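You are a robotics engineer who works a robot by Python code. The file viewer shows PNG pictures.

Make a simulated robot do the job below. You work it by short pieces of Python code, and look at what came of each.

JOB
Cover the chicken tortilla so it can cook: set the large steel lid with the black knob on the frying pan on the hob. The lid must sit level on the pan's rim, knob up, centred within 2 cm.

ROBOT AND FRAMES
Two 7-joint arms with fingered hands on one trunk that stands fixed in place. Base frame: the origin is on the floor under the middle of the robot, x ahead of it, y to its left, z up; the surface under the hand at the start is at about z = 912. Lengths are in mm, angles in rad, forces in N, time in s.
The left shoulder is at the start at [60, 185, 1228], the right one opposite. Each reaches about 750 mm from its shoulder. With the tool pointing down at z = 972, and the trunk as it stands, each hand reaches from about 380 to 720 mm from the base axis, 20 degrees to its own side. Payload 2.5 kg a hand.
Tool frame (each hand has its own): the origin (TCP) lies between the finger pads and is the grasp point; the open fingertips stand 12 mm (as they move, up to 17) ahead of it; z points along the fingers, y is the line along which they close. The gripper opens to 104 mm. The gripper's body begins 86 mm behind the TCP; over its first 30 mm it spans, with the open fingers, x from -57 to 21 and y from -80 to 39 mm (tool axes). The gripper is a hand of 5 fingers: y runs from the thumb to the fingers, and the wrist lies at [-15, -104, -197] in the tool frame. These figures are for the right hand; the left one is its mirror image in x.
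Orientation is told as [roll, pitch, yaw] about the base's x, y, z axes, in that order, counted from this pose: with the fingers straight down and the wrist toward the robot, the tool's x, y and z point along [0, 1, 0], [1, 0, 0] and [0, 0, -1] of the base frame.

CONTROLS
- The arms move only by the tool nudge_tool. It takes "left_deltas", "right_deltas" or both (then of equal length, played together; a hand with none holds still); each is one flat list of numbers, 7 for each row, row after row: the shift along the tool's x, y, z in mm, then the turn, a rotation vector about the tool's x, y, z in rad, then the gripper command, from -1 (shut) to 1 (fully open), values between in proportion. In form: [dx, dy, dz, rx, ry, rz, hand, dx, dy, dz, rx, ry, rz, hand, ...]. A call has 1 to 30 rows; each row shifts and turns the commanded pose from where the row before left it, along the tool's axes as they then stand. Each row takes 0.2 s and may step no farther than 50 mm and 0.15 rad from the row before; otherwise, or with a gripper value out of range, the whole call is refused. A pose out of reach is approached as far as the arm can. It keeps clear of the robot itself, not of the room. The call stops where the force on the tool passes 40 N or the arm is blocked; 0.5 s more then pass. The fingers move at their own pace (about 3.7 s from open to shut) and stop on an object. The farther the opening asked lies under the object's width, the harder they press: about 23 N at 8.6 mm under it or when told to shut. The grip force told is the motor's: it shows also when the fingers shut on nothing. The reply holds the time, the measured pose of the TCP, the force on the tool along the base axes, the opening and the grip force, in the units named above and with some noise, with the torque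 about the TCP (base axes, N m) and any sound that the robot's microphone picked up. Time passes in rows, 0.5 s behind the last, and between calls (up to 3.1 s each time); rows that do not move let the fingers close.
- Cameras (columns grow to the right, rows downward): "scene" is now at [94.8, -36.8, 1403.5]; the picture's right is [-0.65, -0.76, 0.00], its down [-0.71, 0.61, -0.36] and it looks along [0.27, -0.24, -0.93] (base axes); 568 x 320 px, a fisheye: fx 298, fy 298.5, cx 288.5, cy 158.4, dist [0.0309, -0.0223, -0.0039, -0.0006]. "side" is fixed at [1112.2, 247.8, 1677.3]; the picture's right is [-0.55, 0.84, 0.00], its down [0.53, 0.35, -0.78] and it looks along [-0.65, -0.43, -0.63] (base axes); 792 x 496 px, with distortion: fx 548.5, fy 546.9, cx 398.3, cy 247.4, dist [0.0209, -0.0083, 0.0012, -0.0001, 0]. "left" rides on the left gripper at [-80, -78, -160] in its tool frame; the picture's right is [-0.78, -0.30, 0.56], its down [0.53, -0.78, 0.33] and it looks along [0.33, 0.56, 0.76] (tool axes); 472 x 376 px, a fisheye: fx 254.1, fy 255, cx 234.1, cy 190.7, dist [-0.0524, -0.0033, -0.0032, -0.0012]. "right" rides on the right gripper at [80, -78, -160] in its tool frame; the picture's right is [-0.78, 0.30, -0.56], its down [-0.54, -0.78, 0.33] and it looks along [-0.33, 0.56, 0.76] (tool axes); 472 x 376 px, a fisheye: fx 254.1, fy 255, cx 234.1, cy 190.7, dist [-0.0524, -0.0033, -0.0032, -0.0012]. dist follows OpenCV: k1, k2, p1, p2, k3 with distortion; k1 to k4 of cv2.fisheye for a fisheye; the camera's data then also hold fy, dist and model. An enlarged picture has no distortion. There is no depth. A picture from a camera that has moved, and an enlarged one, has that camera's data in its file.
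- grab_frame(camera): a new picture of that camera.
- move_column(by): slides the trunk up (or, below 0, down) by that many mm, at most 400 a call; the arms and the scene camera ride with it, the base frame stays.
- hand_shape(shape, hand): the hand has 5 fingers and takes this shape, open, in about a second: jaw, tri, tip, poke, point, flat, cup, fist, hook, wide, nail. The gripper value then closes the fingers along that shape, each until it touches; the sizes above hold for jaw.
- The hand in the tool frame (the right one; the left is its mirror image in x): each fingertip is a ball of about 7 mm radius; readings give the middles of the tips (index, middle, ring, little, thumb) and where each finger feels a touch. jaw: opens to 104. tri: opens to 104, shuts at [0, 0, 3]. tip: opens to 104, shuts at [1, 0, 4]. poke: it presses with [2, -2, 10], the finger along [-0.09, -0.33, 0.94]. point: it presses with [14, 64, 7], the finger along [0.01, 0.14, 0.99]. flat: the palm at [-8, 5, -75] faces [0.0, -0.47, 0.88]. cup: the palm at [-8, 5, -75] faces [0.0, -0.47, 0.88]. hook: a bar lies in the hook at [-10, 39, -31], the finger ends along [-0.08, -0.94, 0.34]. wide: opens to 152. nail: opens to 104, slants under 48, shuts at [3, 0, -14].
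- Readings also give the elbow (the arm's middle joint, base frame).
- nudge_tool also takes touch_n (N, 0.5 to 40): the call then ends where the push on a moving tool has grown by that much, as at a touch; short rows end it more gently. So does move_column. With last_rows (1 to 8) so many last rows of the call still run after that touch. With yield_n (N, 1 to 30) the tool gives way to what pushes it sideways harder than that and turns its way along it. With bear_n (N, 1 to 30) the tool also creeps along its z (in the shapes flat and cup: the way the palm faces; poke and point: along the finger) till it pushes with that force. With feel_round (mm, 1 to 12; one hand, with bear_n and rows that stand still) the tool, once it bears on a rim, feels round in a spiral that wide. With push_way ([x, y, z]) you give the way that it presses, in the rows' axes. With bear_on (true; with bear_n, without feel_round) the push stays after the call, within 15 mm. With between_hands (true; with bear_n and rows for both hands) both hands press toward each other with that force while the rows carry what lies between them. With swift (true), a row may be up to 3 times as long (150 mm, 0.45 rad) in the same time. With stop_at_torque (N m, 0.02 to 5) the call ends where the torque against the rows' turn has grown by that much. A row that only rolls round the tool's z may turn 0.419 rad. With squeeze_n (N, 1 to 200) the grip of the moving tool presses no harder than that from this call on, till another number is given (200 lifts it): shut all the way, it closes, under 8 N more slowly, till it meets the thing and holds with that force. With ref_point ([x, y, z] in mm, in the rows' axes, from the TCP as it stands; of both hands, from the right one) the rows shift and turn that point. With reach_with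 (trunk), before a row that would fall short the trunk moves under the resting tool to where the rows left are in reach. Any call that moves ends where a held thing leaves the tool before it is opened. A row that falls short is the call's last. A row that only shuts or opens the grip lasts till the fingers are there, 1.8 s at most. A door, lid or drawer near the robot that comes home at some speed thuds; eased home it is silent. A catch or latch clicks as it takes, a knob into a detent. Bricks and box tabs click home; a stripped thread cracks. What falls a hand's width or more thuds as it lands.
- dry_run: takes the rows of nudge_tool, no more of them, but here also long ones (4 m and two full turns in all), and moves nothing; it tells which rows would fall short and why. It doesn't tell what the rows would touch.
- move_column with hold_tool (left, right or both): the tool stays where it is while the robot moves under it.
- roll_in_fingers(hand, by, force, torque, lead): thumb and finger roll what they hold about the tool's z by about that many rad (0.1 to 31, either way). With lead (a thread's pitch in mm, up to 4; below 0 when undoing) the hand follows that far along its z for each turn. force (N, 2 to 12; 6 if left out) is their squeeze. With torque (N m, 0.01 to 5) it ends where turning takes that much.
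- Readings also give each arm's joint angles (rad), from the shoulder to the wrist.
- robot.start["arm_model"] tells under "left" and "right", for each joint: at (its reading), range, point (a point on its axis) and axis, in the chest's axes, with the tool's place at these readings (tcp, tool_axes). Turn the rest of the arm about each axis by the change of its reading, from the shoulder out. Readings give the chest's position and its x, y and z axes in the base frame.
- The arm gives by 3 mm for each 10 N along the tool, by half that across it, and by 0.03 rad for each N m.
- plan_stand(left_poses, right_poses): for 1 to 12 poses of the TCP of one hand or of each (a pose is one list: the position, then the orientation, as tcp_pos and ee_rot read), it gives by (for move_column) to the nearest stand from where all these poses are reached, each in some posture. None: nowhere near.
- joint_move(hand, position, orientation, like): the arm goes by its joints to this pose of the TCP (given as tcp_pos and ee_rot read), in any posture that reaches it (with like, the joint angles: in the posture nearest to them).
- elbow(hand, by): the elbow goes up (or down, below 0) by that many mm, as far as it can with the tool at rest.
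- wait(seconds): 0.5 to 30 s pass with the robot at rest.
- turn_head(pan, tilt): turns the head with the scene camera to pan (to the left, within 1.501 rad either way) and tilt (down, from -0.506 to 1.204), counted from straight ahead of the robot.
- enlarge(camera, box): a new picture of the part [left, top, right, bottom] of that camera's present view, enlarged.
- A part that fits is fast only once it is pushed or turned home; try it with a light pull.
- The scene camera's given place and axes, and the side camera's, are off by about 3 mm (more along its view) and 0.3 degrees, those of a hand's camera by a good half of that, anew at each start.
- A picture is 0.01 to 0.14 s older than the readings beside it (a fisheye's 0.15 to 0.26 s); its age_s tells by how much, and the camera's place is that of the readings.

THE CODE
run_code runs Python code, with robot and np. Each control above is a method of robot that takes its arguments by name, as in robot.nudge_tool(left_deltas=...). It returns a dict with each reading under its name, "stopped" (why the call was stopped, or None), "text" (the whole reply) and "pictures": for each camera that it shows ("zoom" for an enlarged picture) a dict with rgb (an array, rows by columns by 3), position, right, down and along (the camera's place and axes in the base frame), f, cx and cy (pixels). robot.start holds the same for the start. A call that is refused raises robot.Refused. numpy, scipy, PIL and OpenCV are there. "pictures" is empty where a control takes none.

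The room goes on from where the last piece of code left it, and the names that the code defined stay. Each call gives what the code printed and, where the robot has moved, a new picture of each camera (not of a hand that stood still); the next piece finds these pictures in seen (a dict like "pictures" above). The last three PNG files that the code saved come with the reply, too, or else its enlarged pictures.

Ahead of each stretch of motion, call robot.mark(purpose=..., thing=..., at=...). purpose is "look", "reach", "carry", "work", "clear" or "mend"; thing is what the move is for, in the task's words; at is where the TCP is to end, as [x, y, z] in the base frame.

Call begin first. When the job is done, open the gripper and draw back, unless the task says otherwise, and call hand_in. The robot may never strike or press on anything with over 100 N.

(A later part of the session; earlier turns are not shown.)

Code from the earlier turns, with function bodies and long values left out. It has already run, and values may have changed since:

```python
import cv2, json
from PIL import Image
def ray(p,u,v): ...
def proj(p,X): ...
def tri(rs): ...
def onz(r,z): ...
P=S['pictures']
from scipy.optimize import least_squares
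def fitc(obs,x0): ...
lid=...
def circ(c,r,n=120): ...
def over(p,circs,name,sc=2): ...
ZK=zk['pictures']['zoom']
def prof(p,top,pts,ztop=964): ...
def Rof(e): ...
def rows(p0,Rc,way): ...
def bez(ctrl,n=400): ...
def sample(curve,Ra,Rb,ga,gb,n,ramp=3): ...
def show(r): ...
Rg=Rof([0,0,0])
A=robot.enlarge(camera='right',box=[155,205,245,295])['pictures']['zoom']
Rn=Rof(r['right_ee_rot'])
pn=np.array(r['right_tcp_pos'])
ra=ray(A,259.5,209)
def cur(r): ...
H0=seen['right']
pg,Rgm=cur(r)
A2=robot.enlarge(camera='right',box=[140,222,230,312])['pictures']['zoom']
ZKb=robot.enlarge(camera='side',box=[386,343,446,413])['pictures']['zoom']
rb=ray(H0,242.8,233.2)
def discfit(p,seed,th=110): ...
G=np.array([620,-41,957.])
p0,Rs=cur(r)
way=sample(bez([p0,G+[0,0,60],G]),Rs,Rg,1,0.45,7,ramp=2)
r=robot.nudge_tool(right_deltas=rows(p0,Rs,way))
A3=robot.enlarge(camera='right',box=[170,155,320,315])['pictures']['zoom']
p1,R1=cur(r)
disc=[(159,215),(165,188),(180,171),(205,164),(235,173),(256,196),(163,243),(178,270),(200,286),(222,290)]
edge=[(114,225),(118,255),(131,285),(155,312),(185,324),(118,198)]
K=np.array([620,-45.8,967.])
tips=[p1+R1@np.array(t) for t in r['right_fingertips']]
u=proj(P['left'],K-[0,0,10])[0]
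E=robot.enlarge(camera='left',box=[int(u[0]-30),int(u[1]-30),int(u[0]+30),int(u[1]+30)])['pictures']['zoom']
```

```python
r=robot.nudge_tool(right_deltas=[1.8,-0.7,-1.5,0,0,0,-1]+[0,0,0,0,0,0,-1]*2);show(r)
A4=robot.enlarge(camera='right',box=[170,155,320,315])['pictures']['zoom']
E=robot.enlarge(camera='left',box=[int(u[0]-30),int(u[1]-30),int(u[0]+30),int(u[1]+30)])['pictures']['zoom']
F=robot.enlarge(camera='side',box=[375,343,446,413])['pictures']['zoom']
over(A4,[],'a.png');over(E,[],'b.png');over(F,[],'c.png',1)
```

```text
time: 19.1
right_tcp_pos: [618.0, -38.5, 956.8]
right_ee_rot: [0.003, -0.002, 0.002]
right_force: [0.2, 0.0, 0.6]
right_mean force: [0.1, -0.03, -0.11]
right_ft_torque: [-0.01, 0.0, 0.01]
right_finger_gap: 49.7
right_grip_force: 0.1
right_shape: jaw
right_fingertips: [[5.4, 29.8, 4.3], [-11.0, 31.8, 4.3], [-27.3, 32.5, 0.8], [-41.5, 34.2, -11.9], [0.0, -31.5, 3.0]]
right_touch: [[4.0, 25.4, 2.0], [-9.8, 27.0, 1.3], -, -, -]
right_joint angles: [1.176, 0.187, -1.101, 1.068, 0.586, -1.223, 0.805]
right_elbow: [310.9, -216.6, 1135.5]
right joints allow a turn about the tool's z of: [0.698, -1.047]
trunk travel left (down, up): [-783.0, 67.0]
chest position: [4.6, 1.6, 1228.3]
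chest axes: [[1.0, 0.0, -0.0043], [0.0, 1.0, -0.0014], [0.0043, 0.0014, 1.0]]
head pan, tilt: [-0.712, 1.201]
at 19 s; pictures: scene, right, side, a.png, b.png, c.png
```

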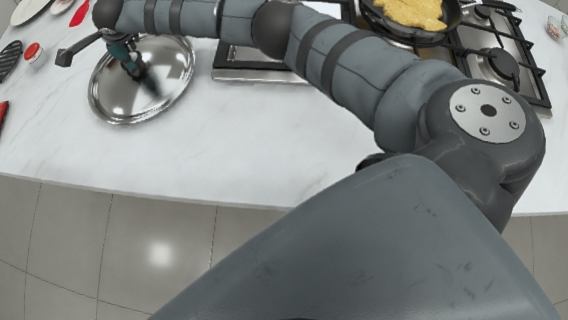

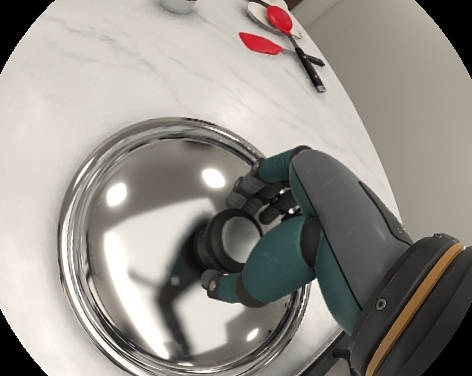

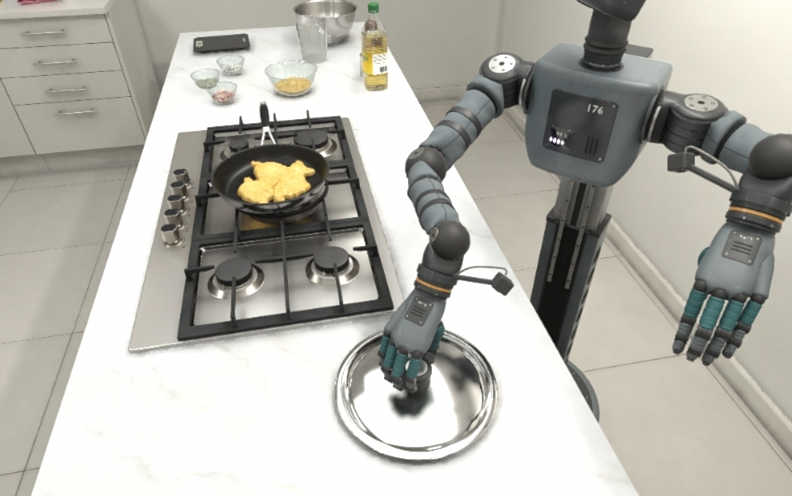

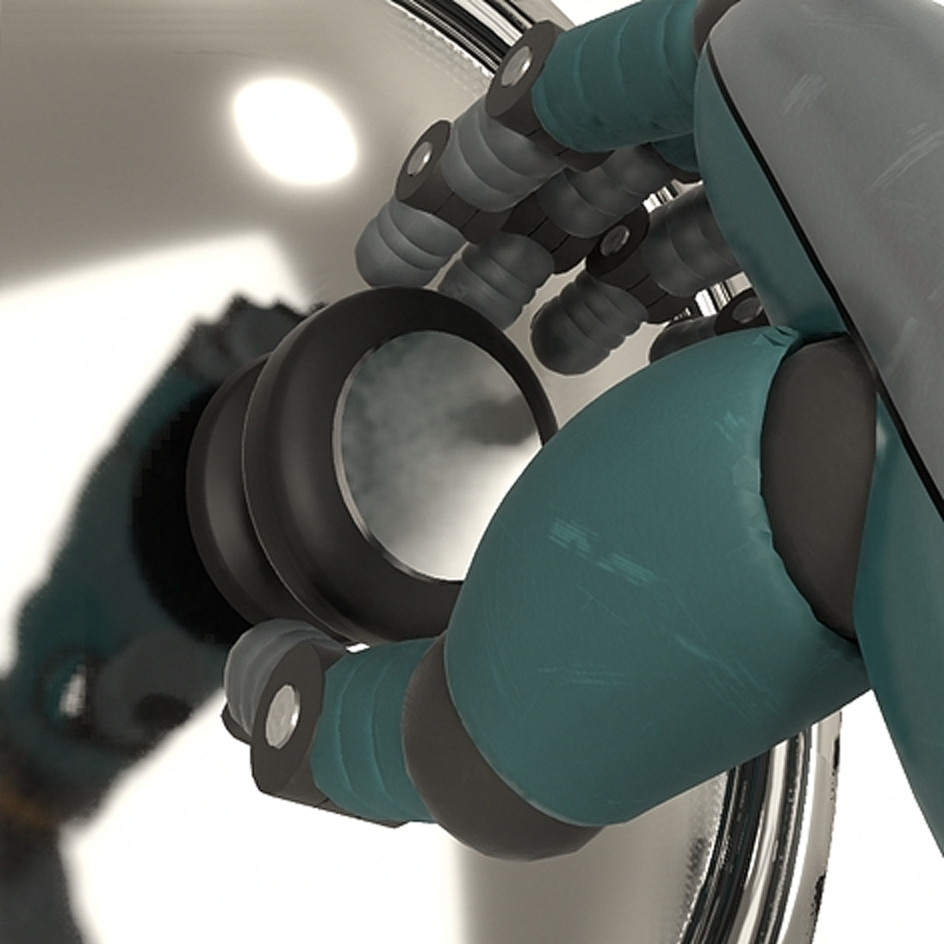

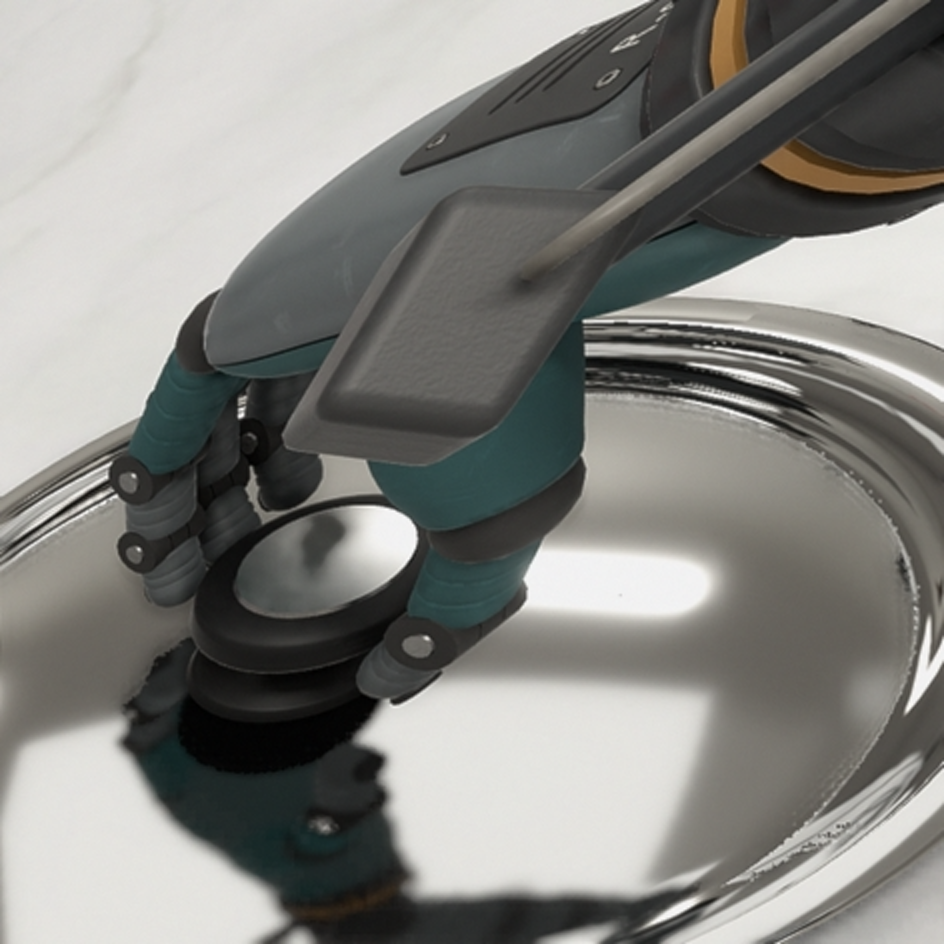

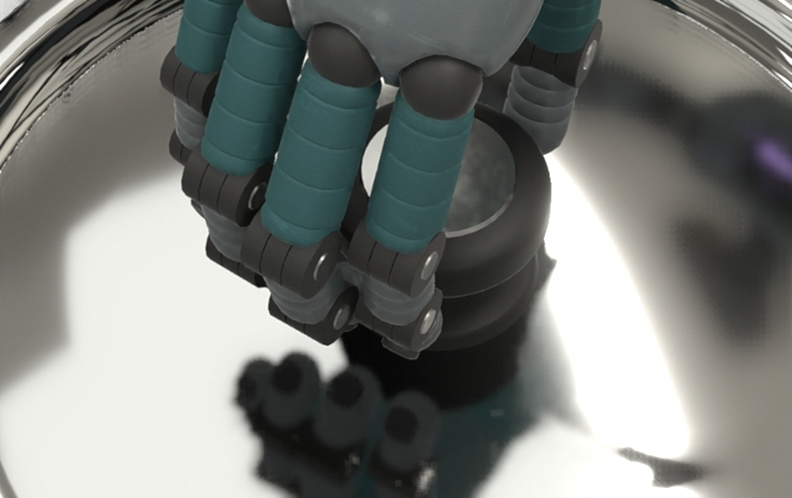

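```python
def brief(r):
    print('\n'.join(l for l in r['text'].split('\n') if not l.startswith(('left','chest','trunk','head','right_joint','right_elbow','right joints','right_shape'))))
r=robot.nudge_tool(right_deltas=[0,0,0,0,0,0,-1]*2);brief(r)
def views():
    a=robot.enlarge(camera='right',box=[170,155,320,315])['pictures']['zoom']
    e=robot.enlarge(camera='left',box=[int(u[0]-30),int(u[1]-34),int(u[0]+30),int(u[1]+26)])['pictures']['zoom']
    over(a,[],'a.png');over(e,[],'b.png');return a,e
A5,E5=views()
```

```text
time: 20.6
right_tcp_pos: [617.6, -38.4, 955.9]
right_ee_rot: [0.003, 0.003, 0.003]
right_force: [-1.0, -0.6, -0.5]
right_mean force: [0.16, -0.13, 0.0]
right_ft_torque: [0.0, 0.13, 0.0]
right_finger_gap: 38.4
right_grip_force: 22.7
right_fingertips: [[6.3, 26.1, 4.3], [-12.1, 28.4, 3.4], [-28.3, 22.4, 0.3], [-43.1, 24.1, -12.0], [0.7, -26.9, 2.5]]
right_touch: [[3.7, 25.1, -0.5], [-11.1, 25.9, -1.3], [-25.1, 19.7, 0.4], -, [-0.3, -22.8, 0.5]]
at 21 s; pictures: scene, right, side, a.png, b.png
```

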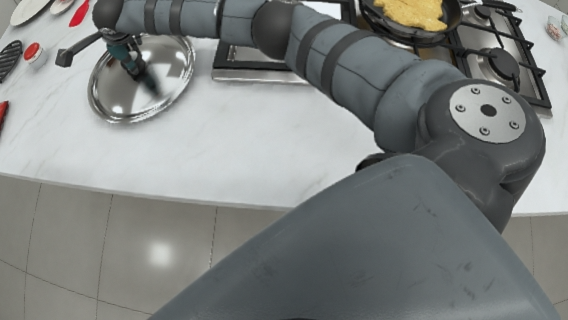

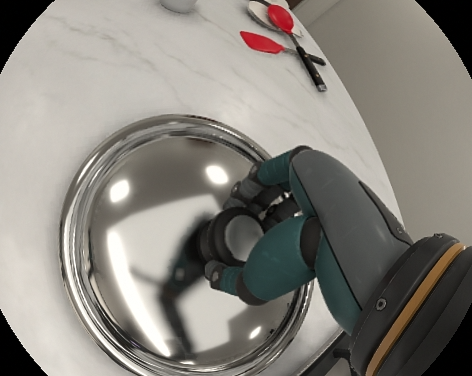

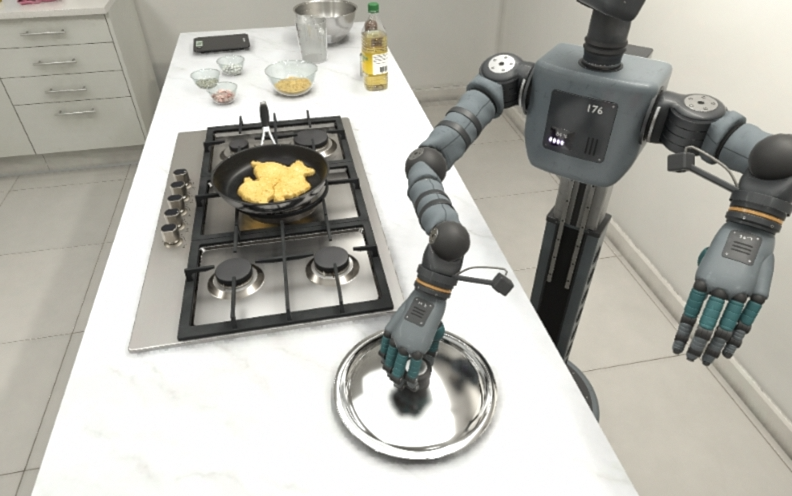

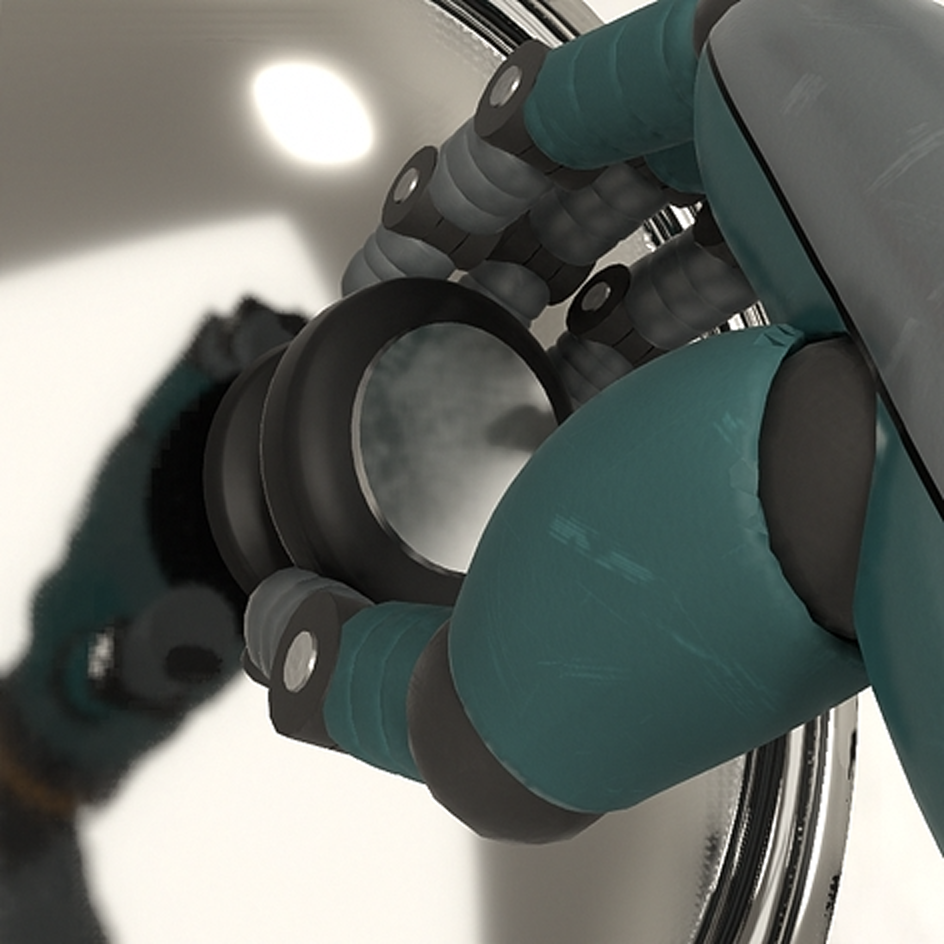

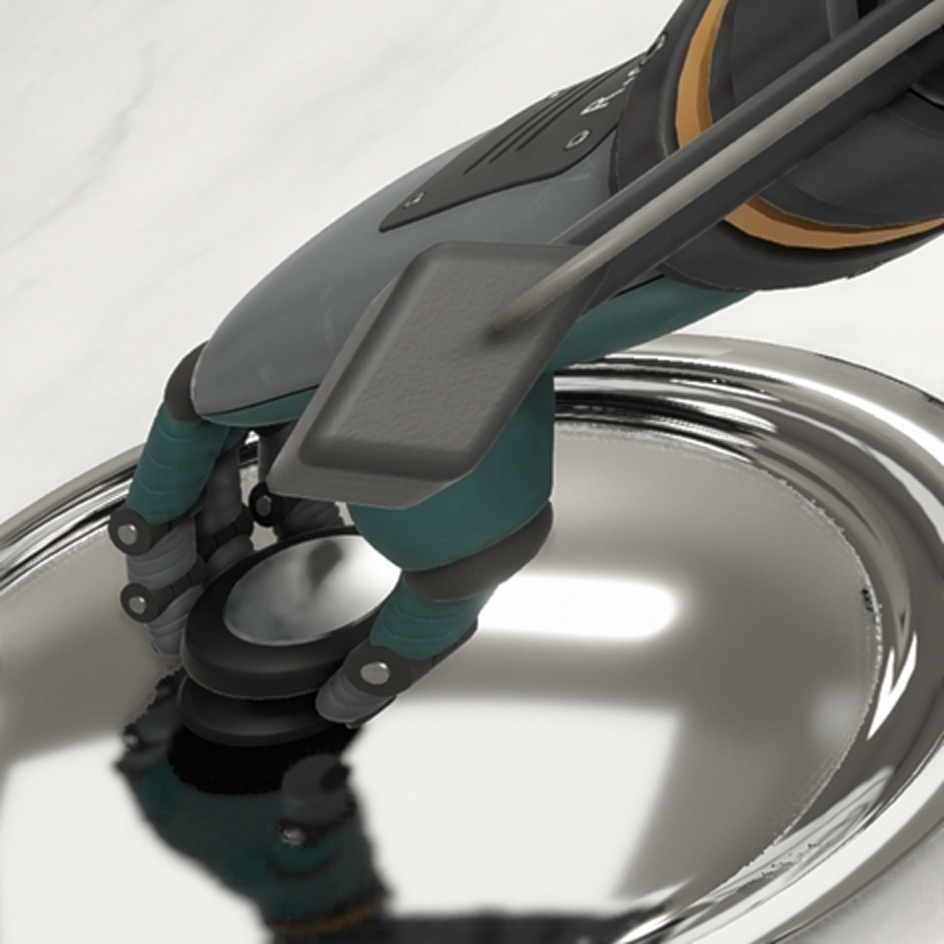

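```python
robot.mark(purpose='carry',thing='large steel lid',at=[342,-618,1040])
H1=seen['right'];pg,Rgm=cur(r)
d=[]
for s in (2,3,4,4,2): d+=[0,0,-s,0,0,0,-1]
d+=[0,0,0,0,0,0,-1]*4
r=robot.nudge_tool(right_deltas=d);brief(r)
A6,E6=views()
L1=robot.enlarge(camera='side',box=[320,305,520,475])['pictures']['zoom'];over(L1,[],'c.png',1)
```

```text
time: 23.3
right_tcp_pos: [618.6, -38.3, 971.4]
right_ee_rot: [0.003, 0.002, 0.002]
right_force: [0.9, -0.3, -5.1]
right_mean force: [-0.16, 0.25, -4.94]
right_ft_torque: [0.01, 0.11, -0.04]
right_finger_gap: 31.6
right_grip_force: 23.1
right_fingertips: [[6.3, 20.8, 2.7], [-11.2, 24.4, 3.9], [-27.5, 19.7, -0.4], [-42.8, 19.7, -12.2], [-0.1, -24.6, 2.4]]
right_touch: [[6.3, 25.1, -8.0], [-8.6, 22.4, 6.4], [-25.9, 17.4, -1.8], -, [-0.7, -21.0, 0.7]]
at 23 s; pictures: scene, right, side, a.png, b.png, c.png
```

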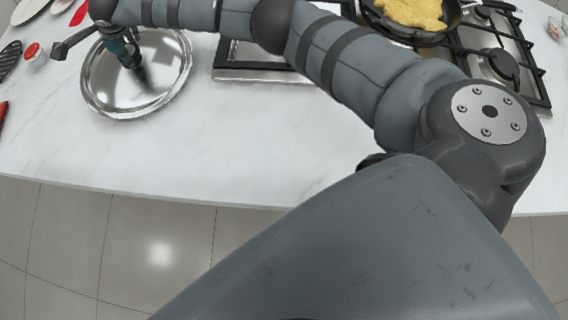

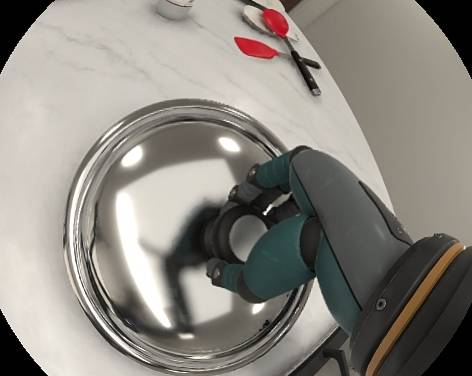

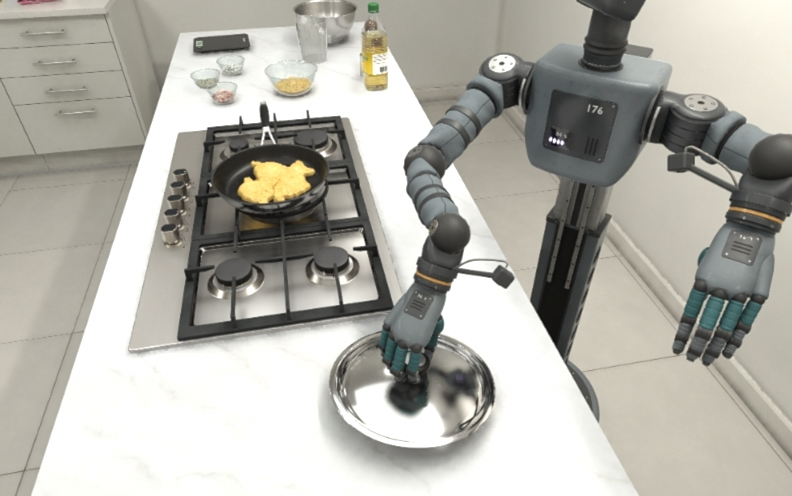

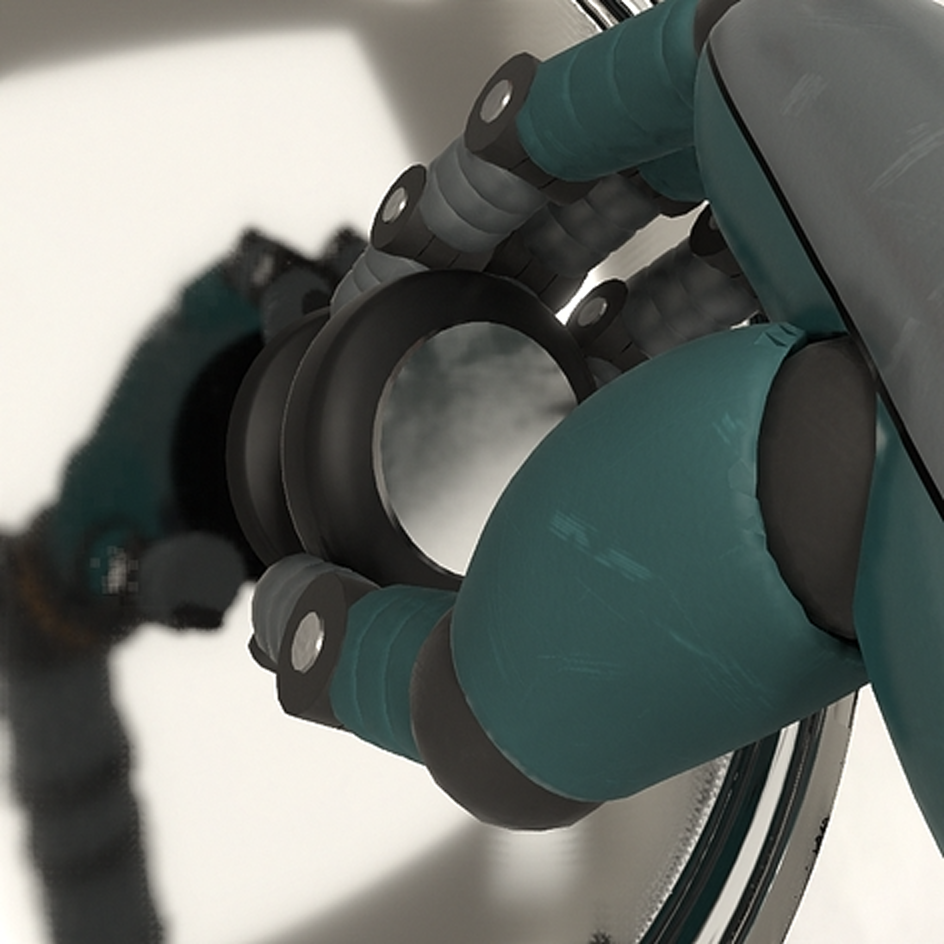

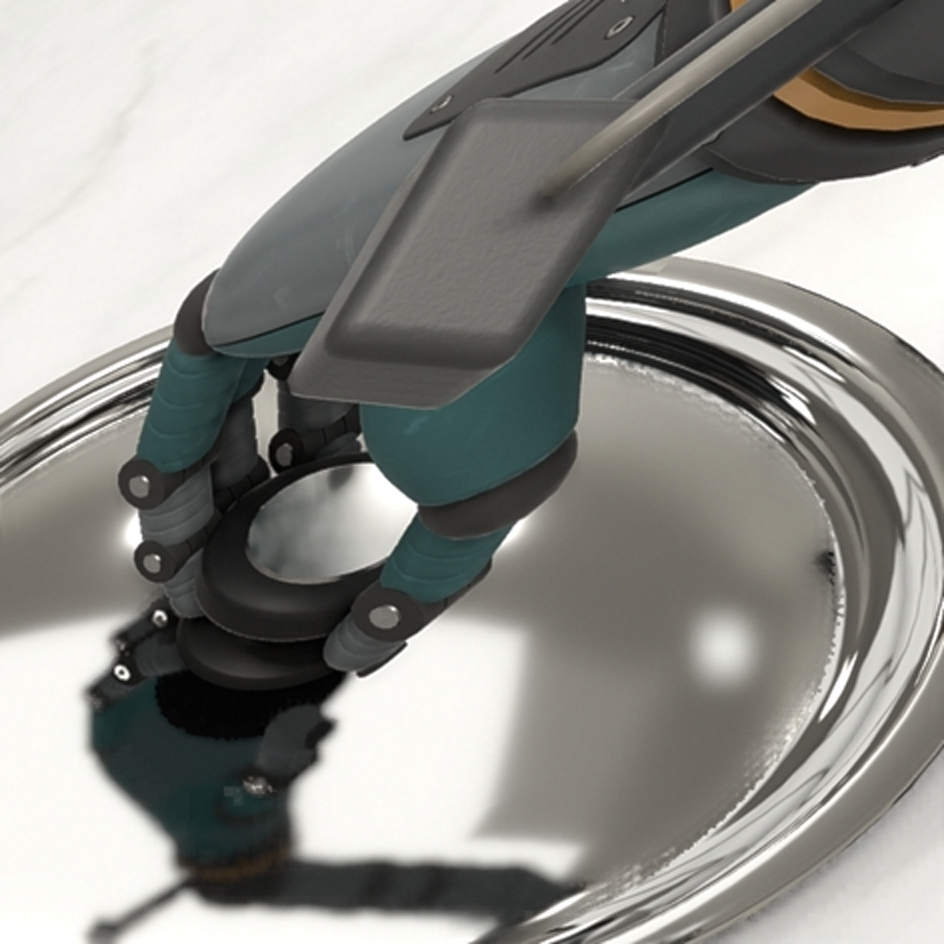

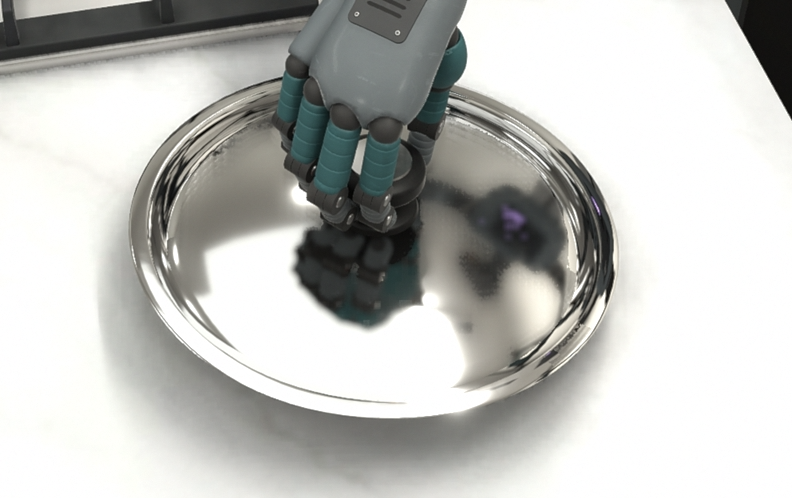

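```python
def fitlid(obs,x0,R=None):
    def res(x):
        n=np.array([x[3],x[4],1.]);n/=np.linalg.norm(n);out=[]
        for p,pts in obs:
            for q in pts:
                o,dd=ray(p,*q);X=o+dd*((x[:3]-o)@n)/(dd@n);out.append(np.linalg.norm(X-x[:3])-(R or x[5]))
        return np.array(out)
    s=least_squares(res,x0,loss='soft_l1',x_scale=[1,1,1,.01,.01]+([] if R else [1]));return s.x,s.fun
def rimpts(x,R,n=90):
    nn=np.array([x[3],x[4],1.]);nn/=np.linalg.norm(nn);a=np.cross([0,1,0],nn);a/=np.linalg.norm(a);b=np.cross(nn,a)
    t=np.linspace(0,2*np.pi,n,endpoint=False)[:,None];return x[:3]+R*(np.cos(t)*a+np.sin(t)*b)
def overp(p,X,name,sc=2):
    im=cv2.resize(p['rgb'],None,fx=sc,fy=sc,interpolation=cv2.INTER_CUBIC)
    for q in proj(p,X): cv2.circle(im,(int(round((q[0]+.5)*sc-.5)),int(round((q[1]+.5)*sc-.5))),1,(255,0,0),-1)
    Image.fromarray(im).save(name)
print(fitlid([lid[0]],[630,-20,920,0,0],136))
x1,f=fitlid([(L1,[(129,232),(620,262),(400,418),(270,79),(480,94),(180,338),(570,352),(560,143),(170,136),(280,398)])],[620,-45,935,0,0],136);print(x1.round(3),f.round(1))
H2=seen['right']
x2,f=fitlid([(H2,[(63,230),(190,98),(195,386),(100,135),(100,325),(270,122),(300,337)])],[620,-45,935,0,0],136);print(x2.round(3),f.round(1))
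overp(L1,rimpts(x1,136),'a.png');overp(H2,rimpts(x2,136),'b.png',3)
```

```text
(array([ 6.30043051e+02, -2.32608359e+01,  9.15267133e+02,  1.77780107e-02,
       -4.20591517e-02]), array([ 0.21145144,  1.11434754,  0.58015634,  2.03568037, -0.46749671,
       -0.28179423, -2.82432911, -1.18164212]))
[ 6.26984e+02 -4.40420e+01  9.38623e+02 -1.69000e-01 -4.10000e-02] [ 0.1  1.7  0.4  0.7 -0.4  0.  -2.  -0.1 -0.5 -0.1]
[ 6.28691e+02 -5.00170e+01  9.57971e+02 -1.21000e-01 -2.40000e-02] [ 0.4 -3.7  0.8  1.1 -6.   0.5 -0.3]
at 23 s; pictures: a.png, b.png
```

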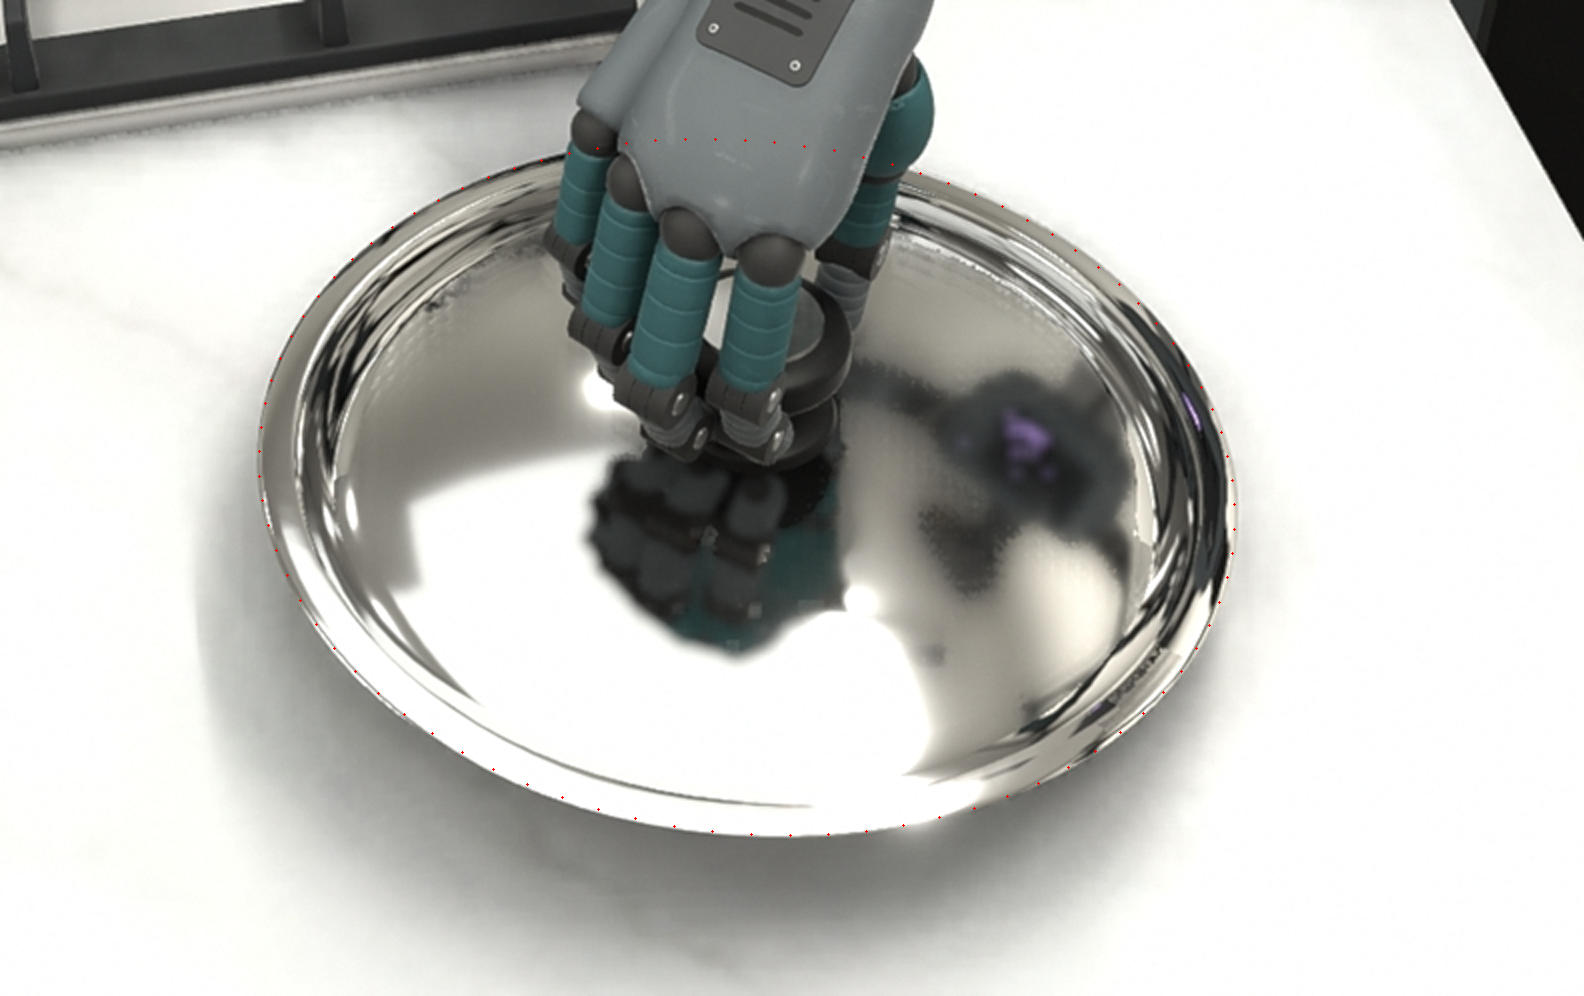

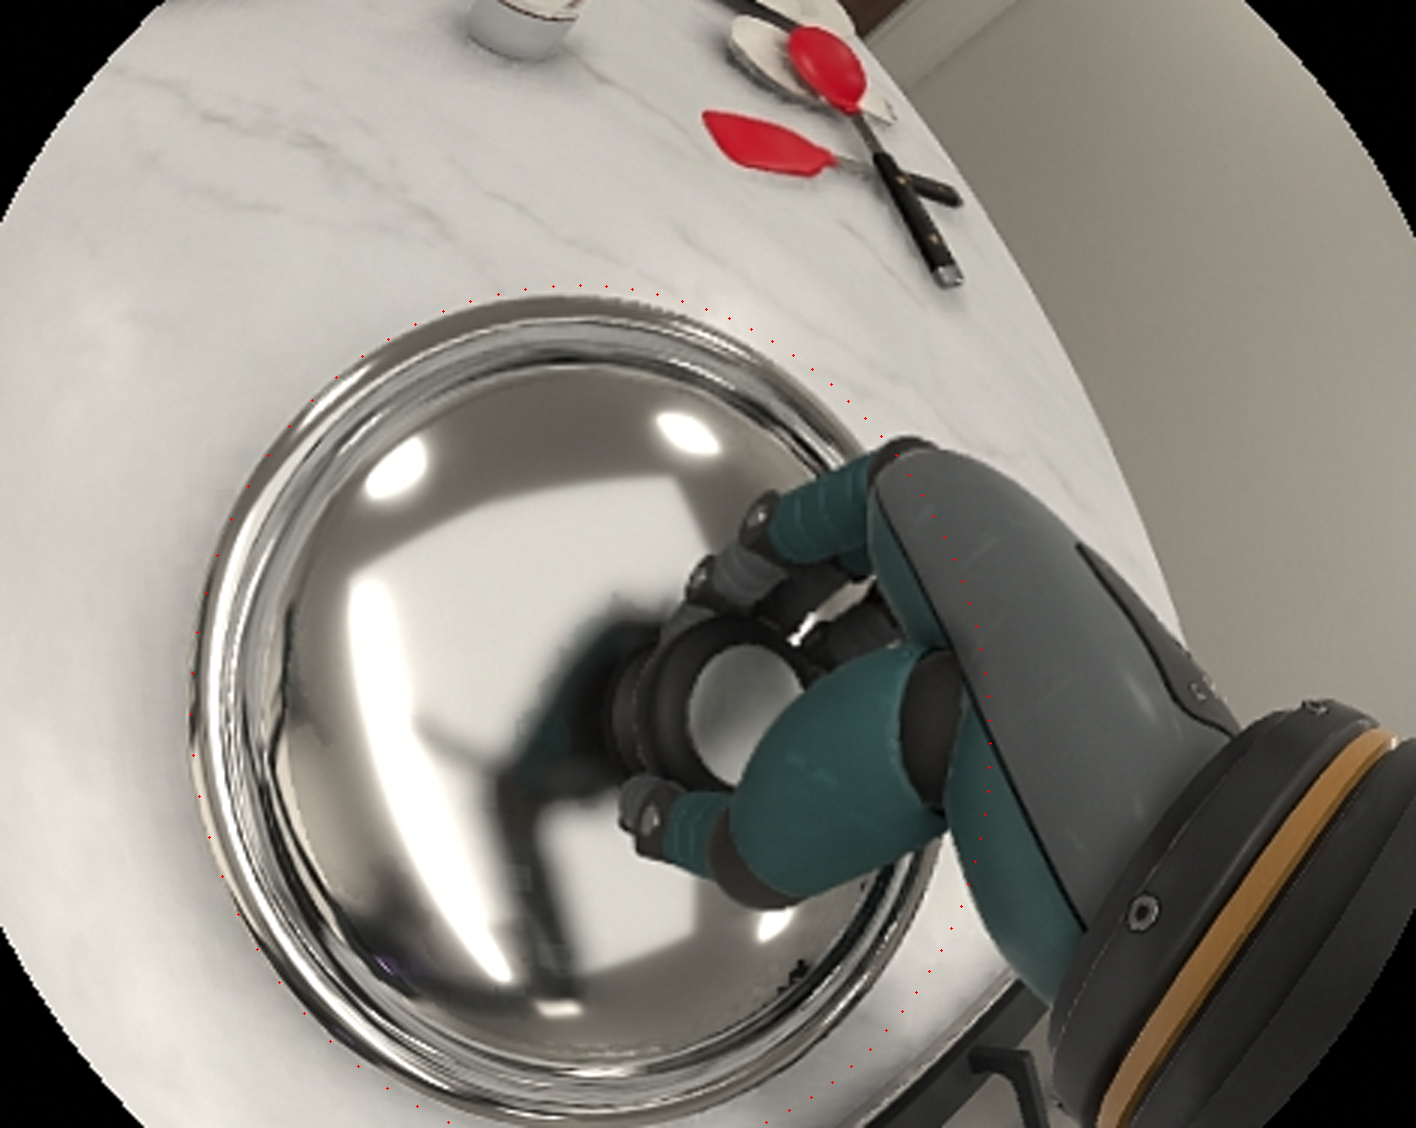

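```python
robot.mark(purpose='mend',thing='black knob of the large steel lid',at=[618.5,-38.5,947])
d=[]
for s in (4,5,5,4,3,2,1.5): d+=[0,0,s,0,0,0,-1]
r=robot.nudge_tool(right_deltas=d,squeeze_n=13,touch_n=18);brief(r)
A7,E7=views()
L1=robot.enlarge(camera='side',box=[320,305,520,475])['pictures']['zoom'];over(L1,[],'c.png',1)
```

```text
time: 25.0
right_tcp_pos: [619.2, -39.0, 947.5]
right_ee_rot: [0.002, -0.004, 0.002]
right_force: [0.5, 0.2, -3.4]
right_ft_torque: [0.03, 0.07, 0.01]
right_finger_gap: 32.9
right_grip_force: 13.3
right_fingertips: [[6.4, 20.9, 4.0], [-11.0, 23.8, 3.8], [-26.1, 20.0, -0.6], [-42.8, 19.7, -12.2], [0.3, -23.3, 1.9]]
right_touch: [[5.3, 24.6, -7.0], [-11.3, 21.5, 2.9], [-24.6, 22.0, -7.3], -, [-0.8, -22.5, -8.4]]
at 25 s; pictures: scene, right, side, a.png, b.png, c.png
```

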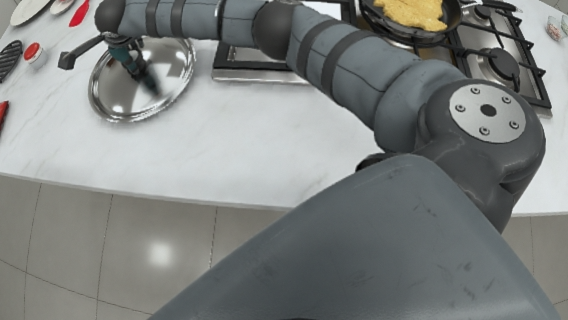

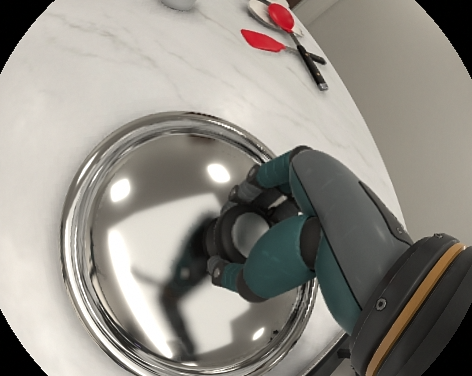

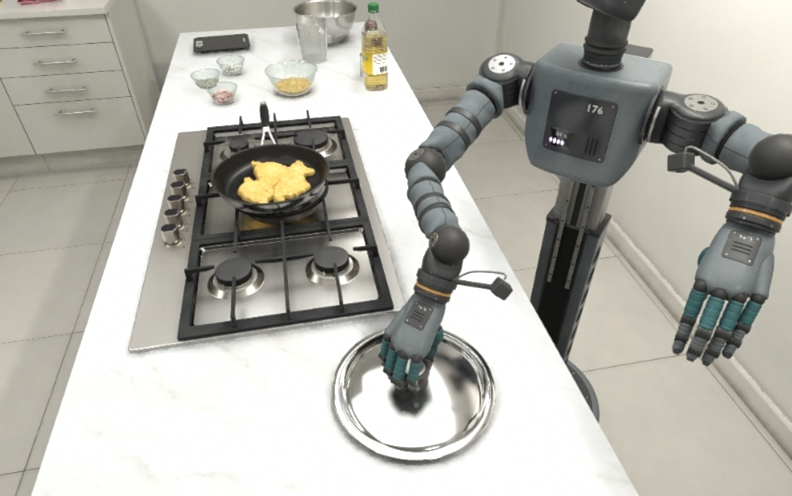

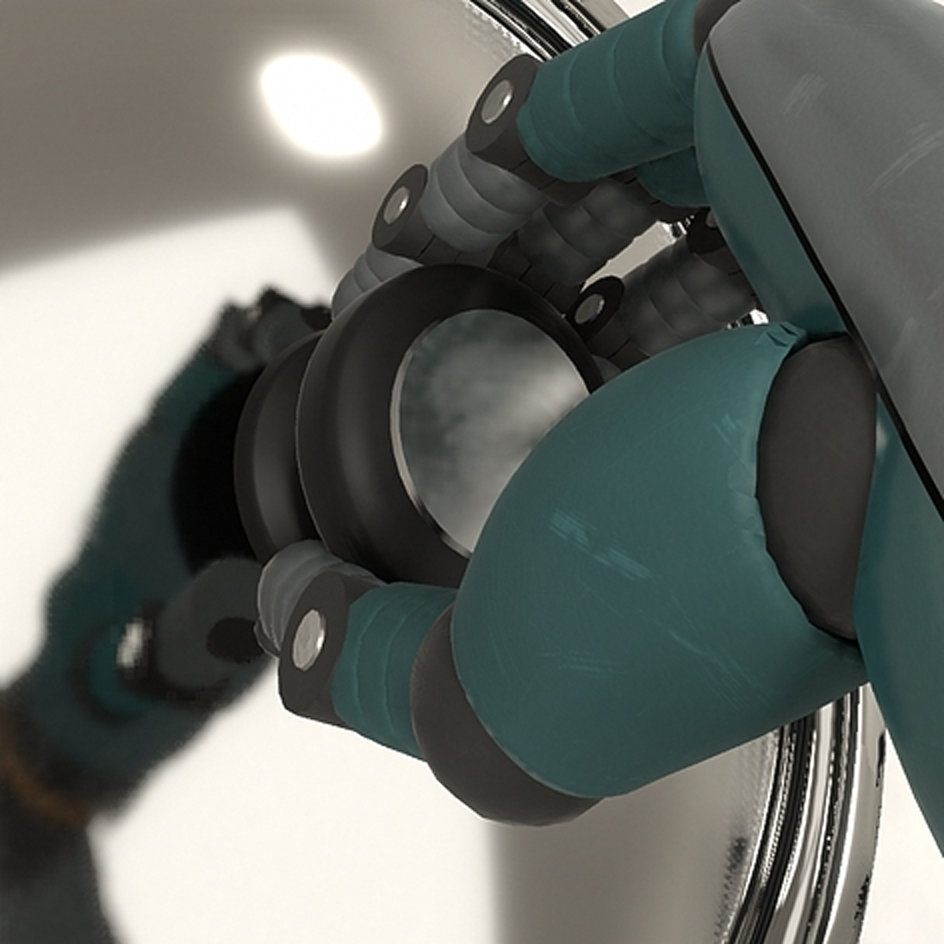

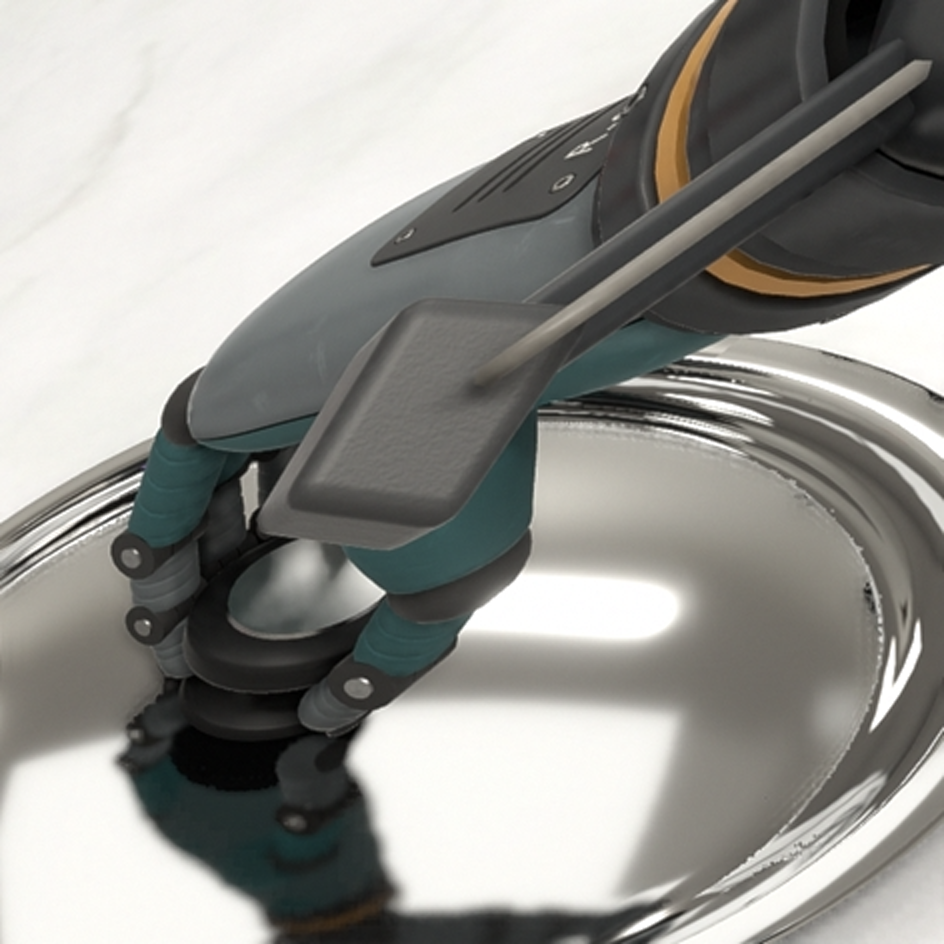

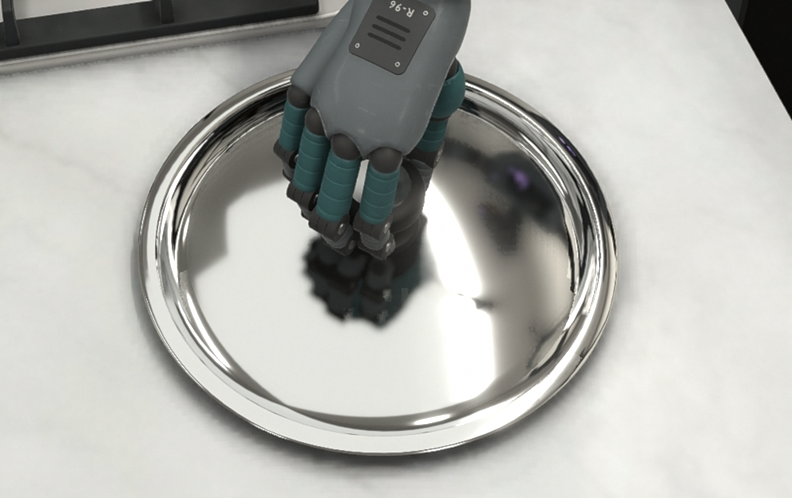

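```python
robot.mark(purpose='carry',thing='large steel lid',at=[342,-618,1035])
H1=seen['right'];pg,Rgm=cur(r);Lflat=L1
Sflat=robot.enlarge(camera='scene',box=[70,15,210,140])['pictures']['zoom']
d=[]
for s in (2,4,6,6,5,2): d+=[0,0,-s,0,0,0,-1]
d+=[0,0,0,0,0,0,-1]*4
r=robot.nudge_tool(right_deltas=d);brief(r)
A8,E8=views()
L1=robot.enlarge(camera='side',box=[320,305,520,475])['pictures']['zoom'];over(L1,[],'c.png',1)
```

```text
time: 27.0
right_tcp_pos: [619.1, -36.8, 973.4]
right_ee_rot: [0.004, -0.005, 0.002]
right_force: [0.4, -0.7, -6.1]
right_mean force: [-0.04, 0.13, -5.13]
right_ft_torque: [0.03, 0.04, 0.01]
right_finger_gap: 32.8
right_grip_force: 12.9
right_fingertips: [[6.4, 20.9, 4.0], [-11.0, 23.8, 3.8], [-26.1, 20.0, -0.6], [-42.8, 19.7, -12.2], [0.3, -23.3, 1.9]]
right_touch: [[5.6, 24.2, -8.8], [-9.7, 22.4, 4.5], [-25.4, 22.0, -6.8], -, [-1.1, -21.9, -6.5]]
at 27 s; pictures: scene, right, side, a.png, b.png, c.png
```

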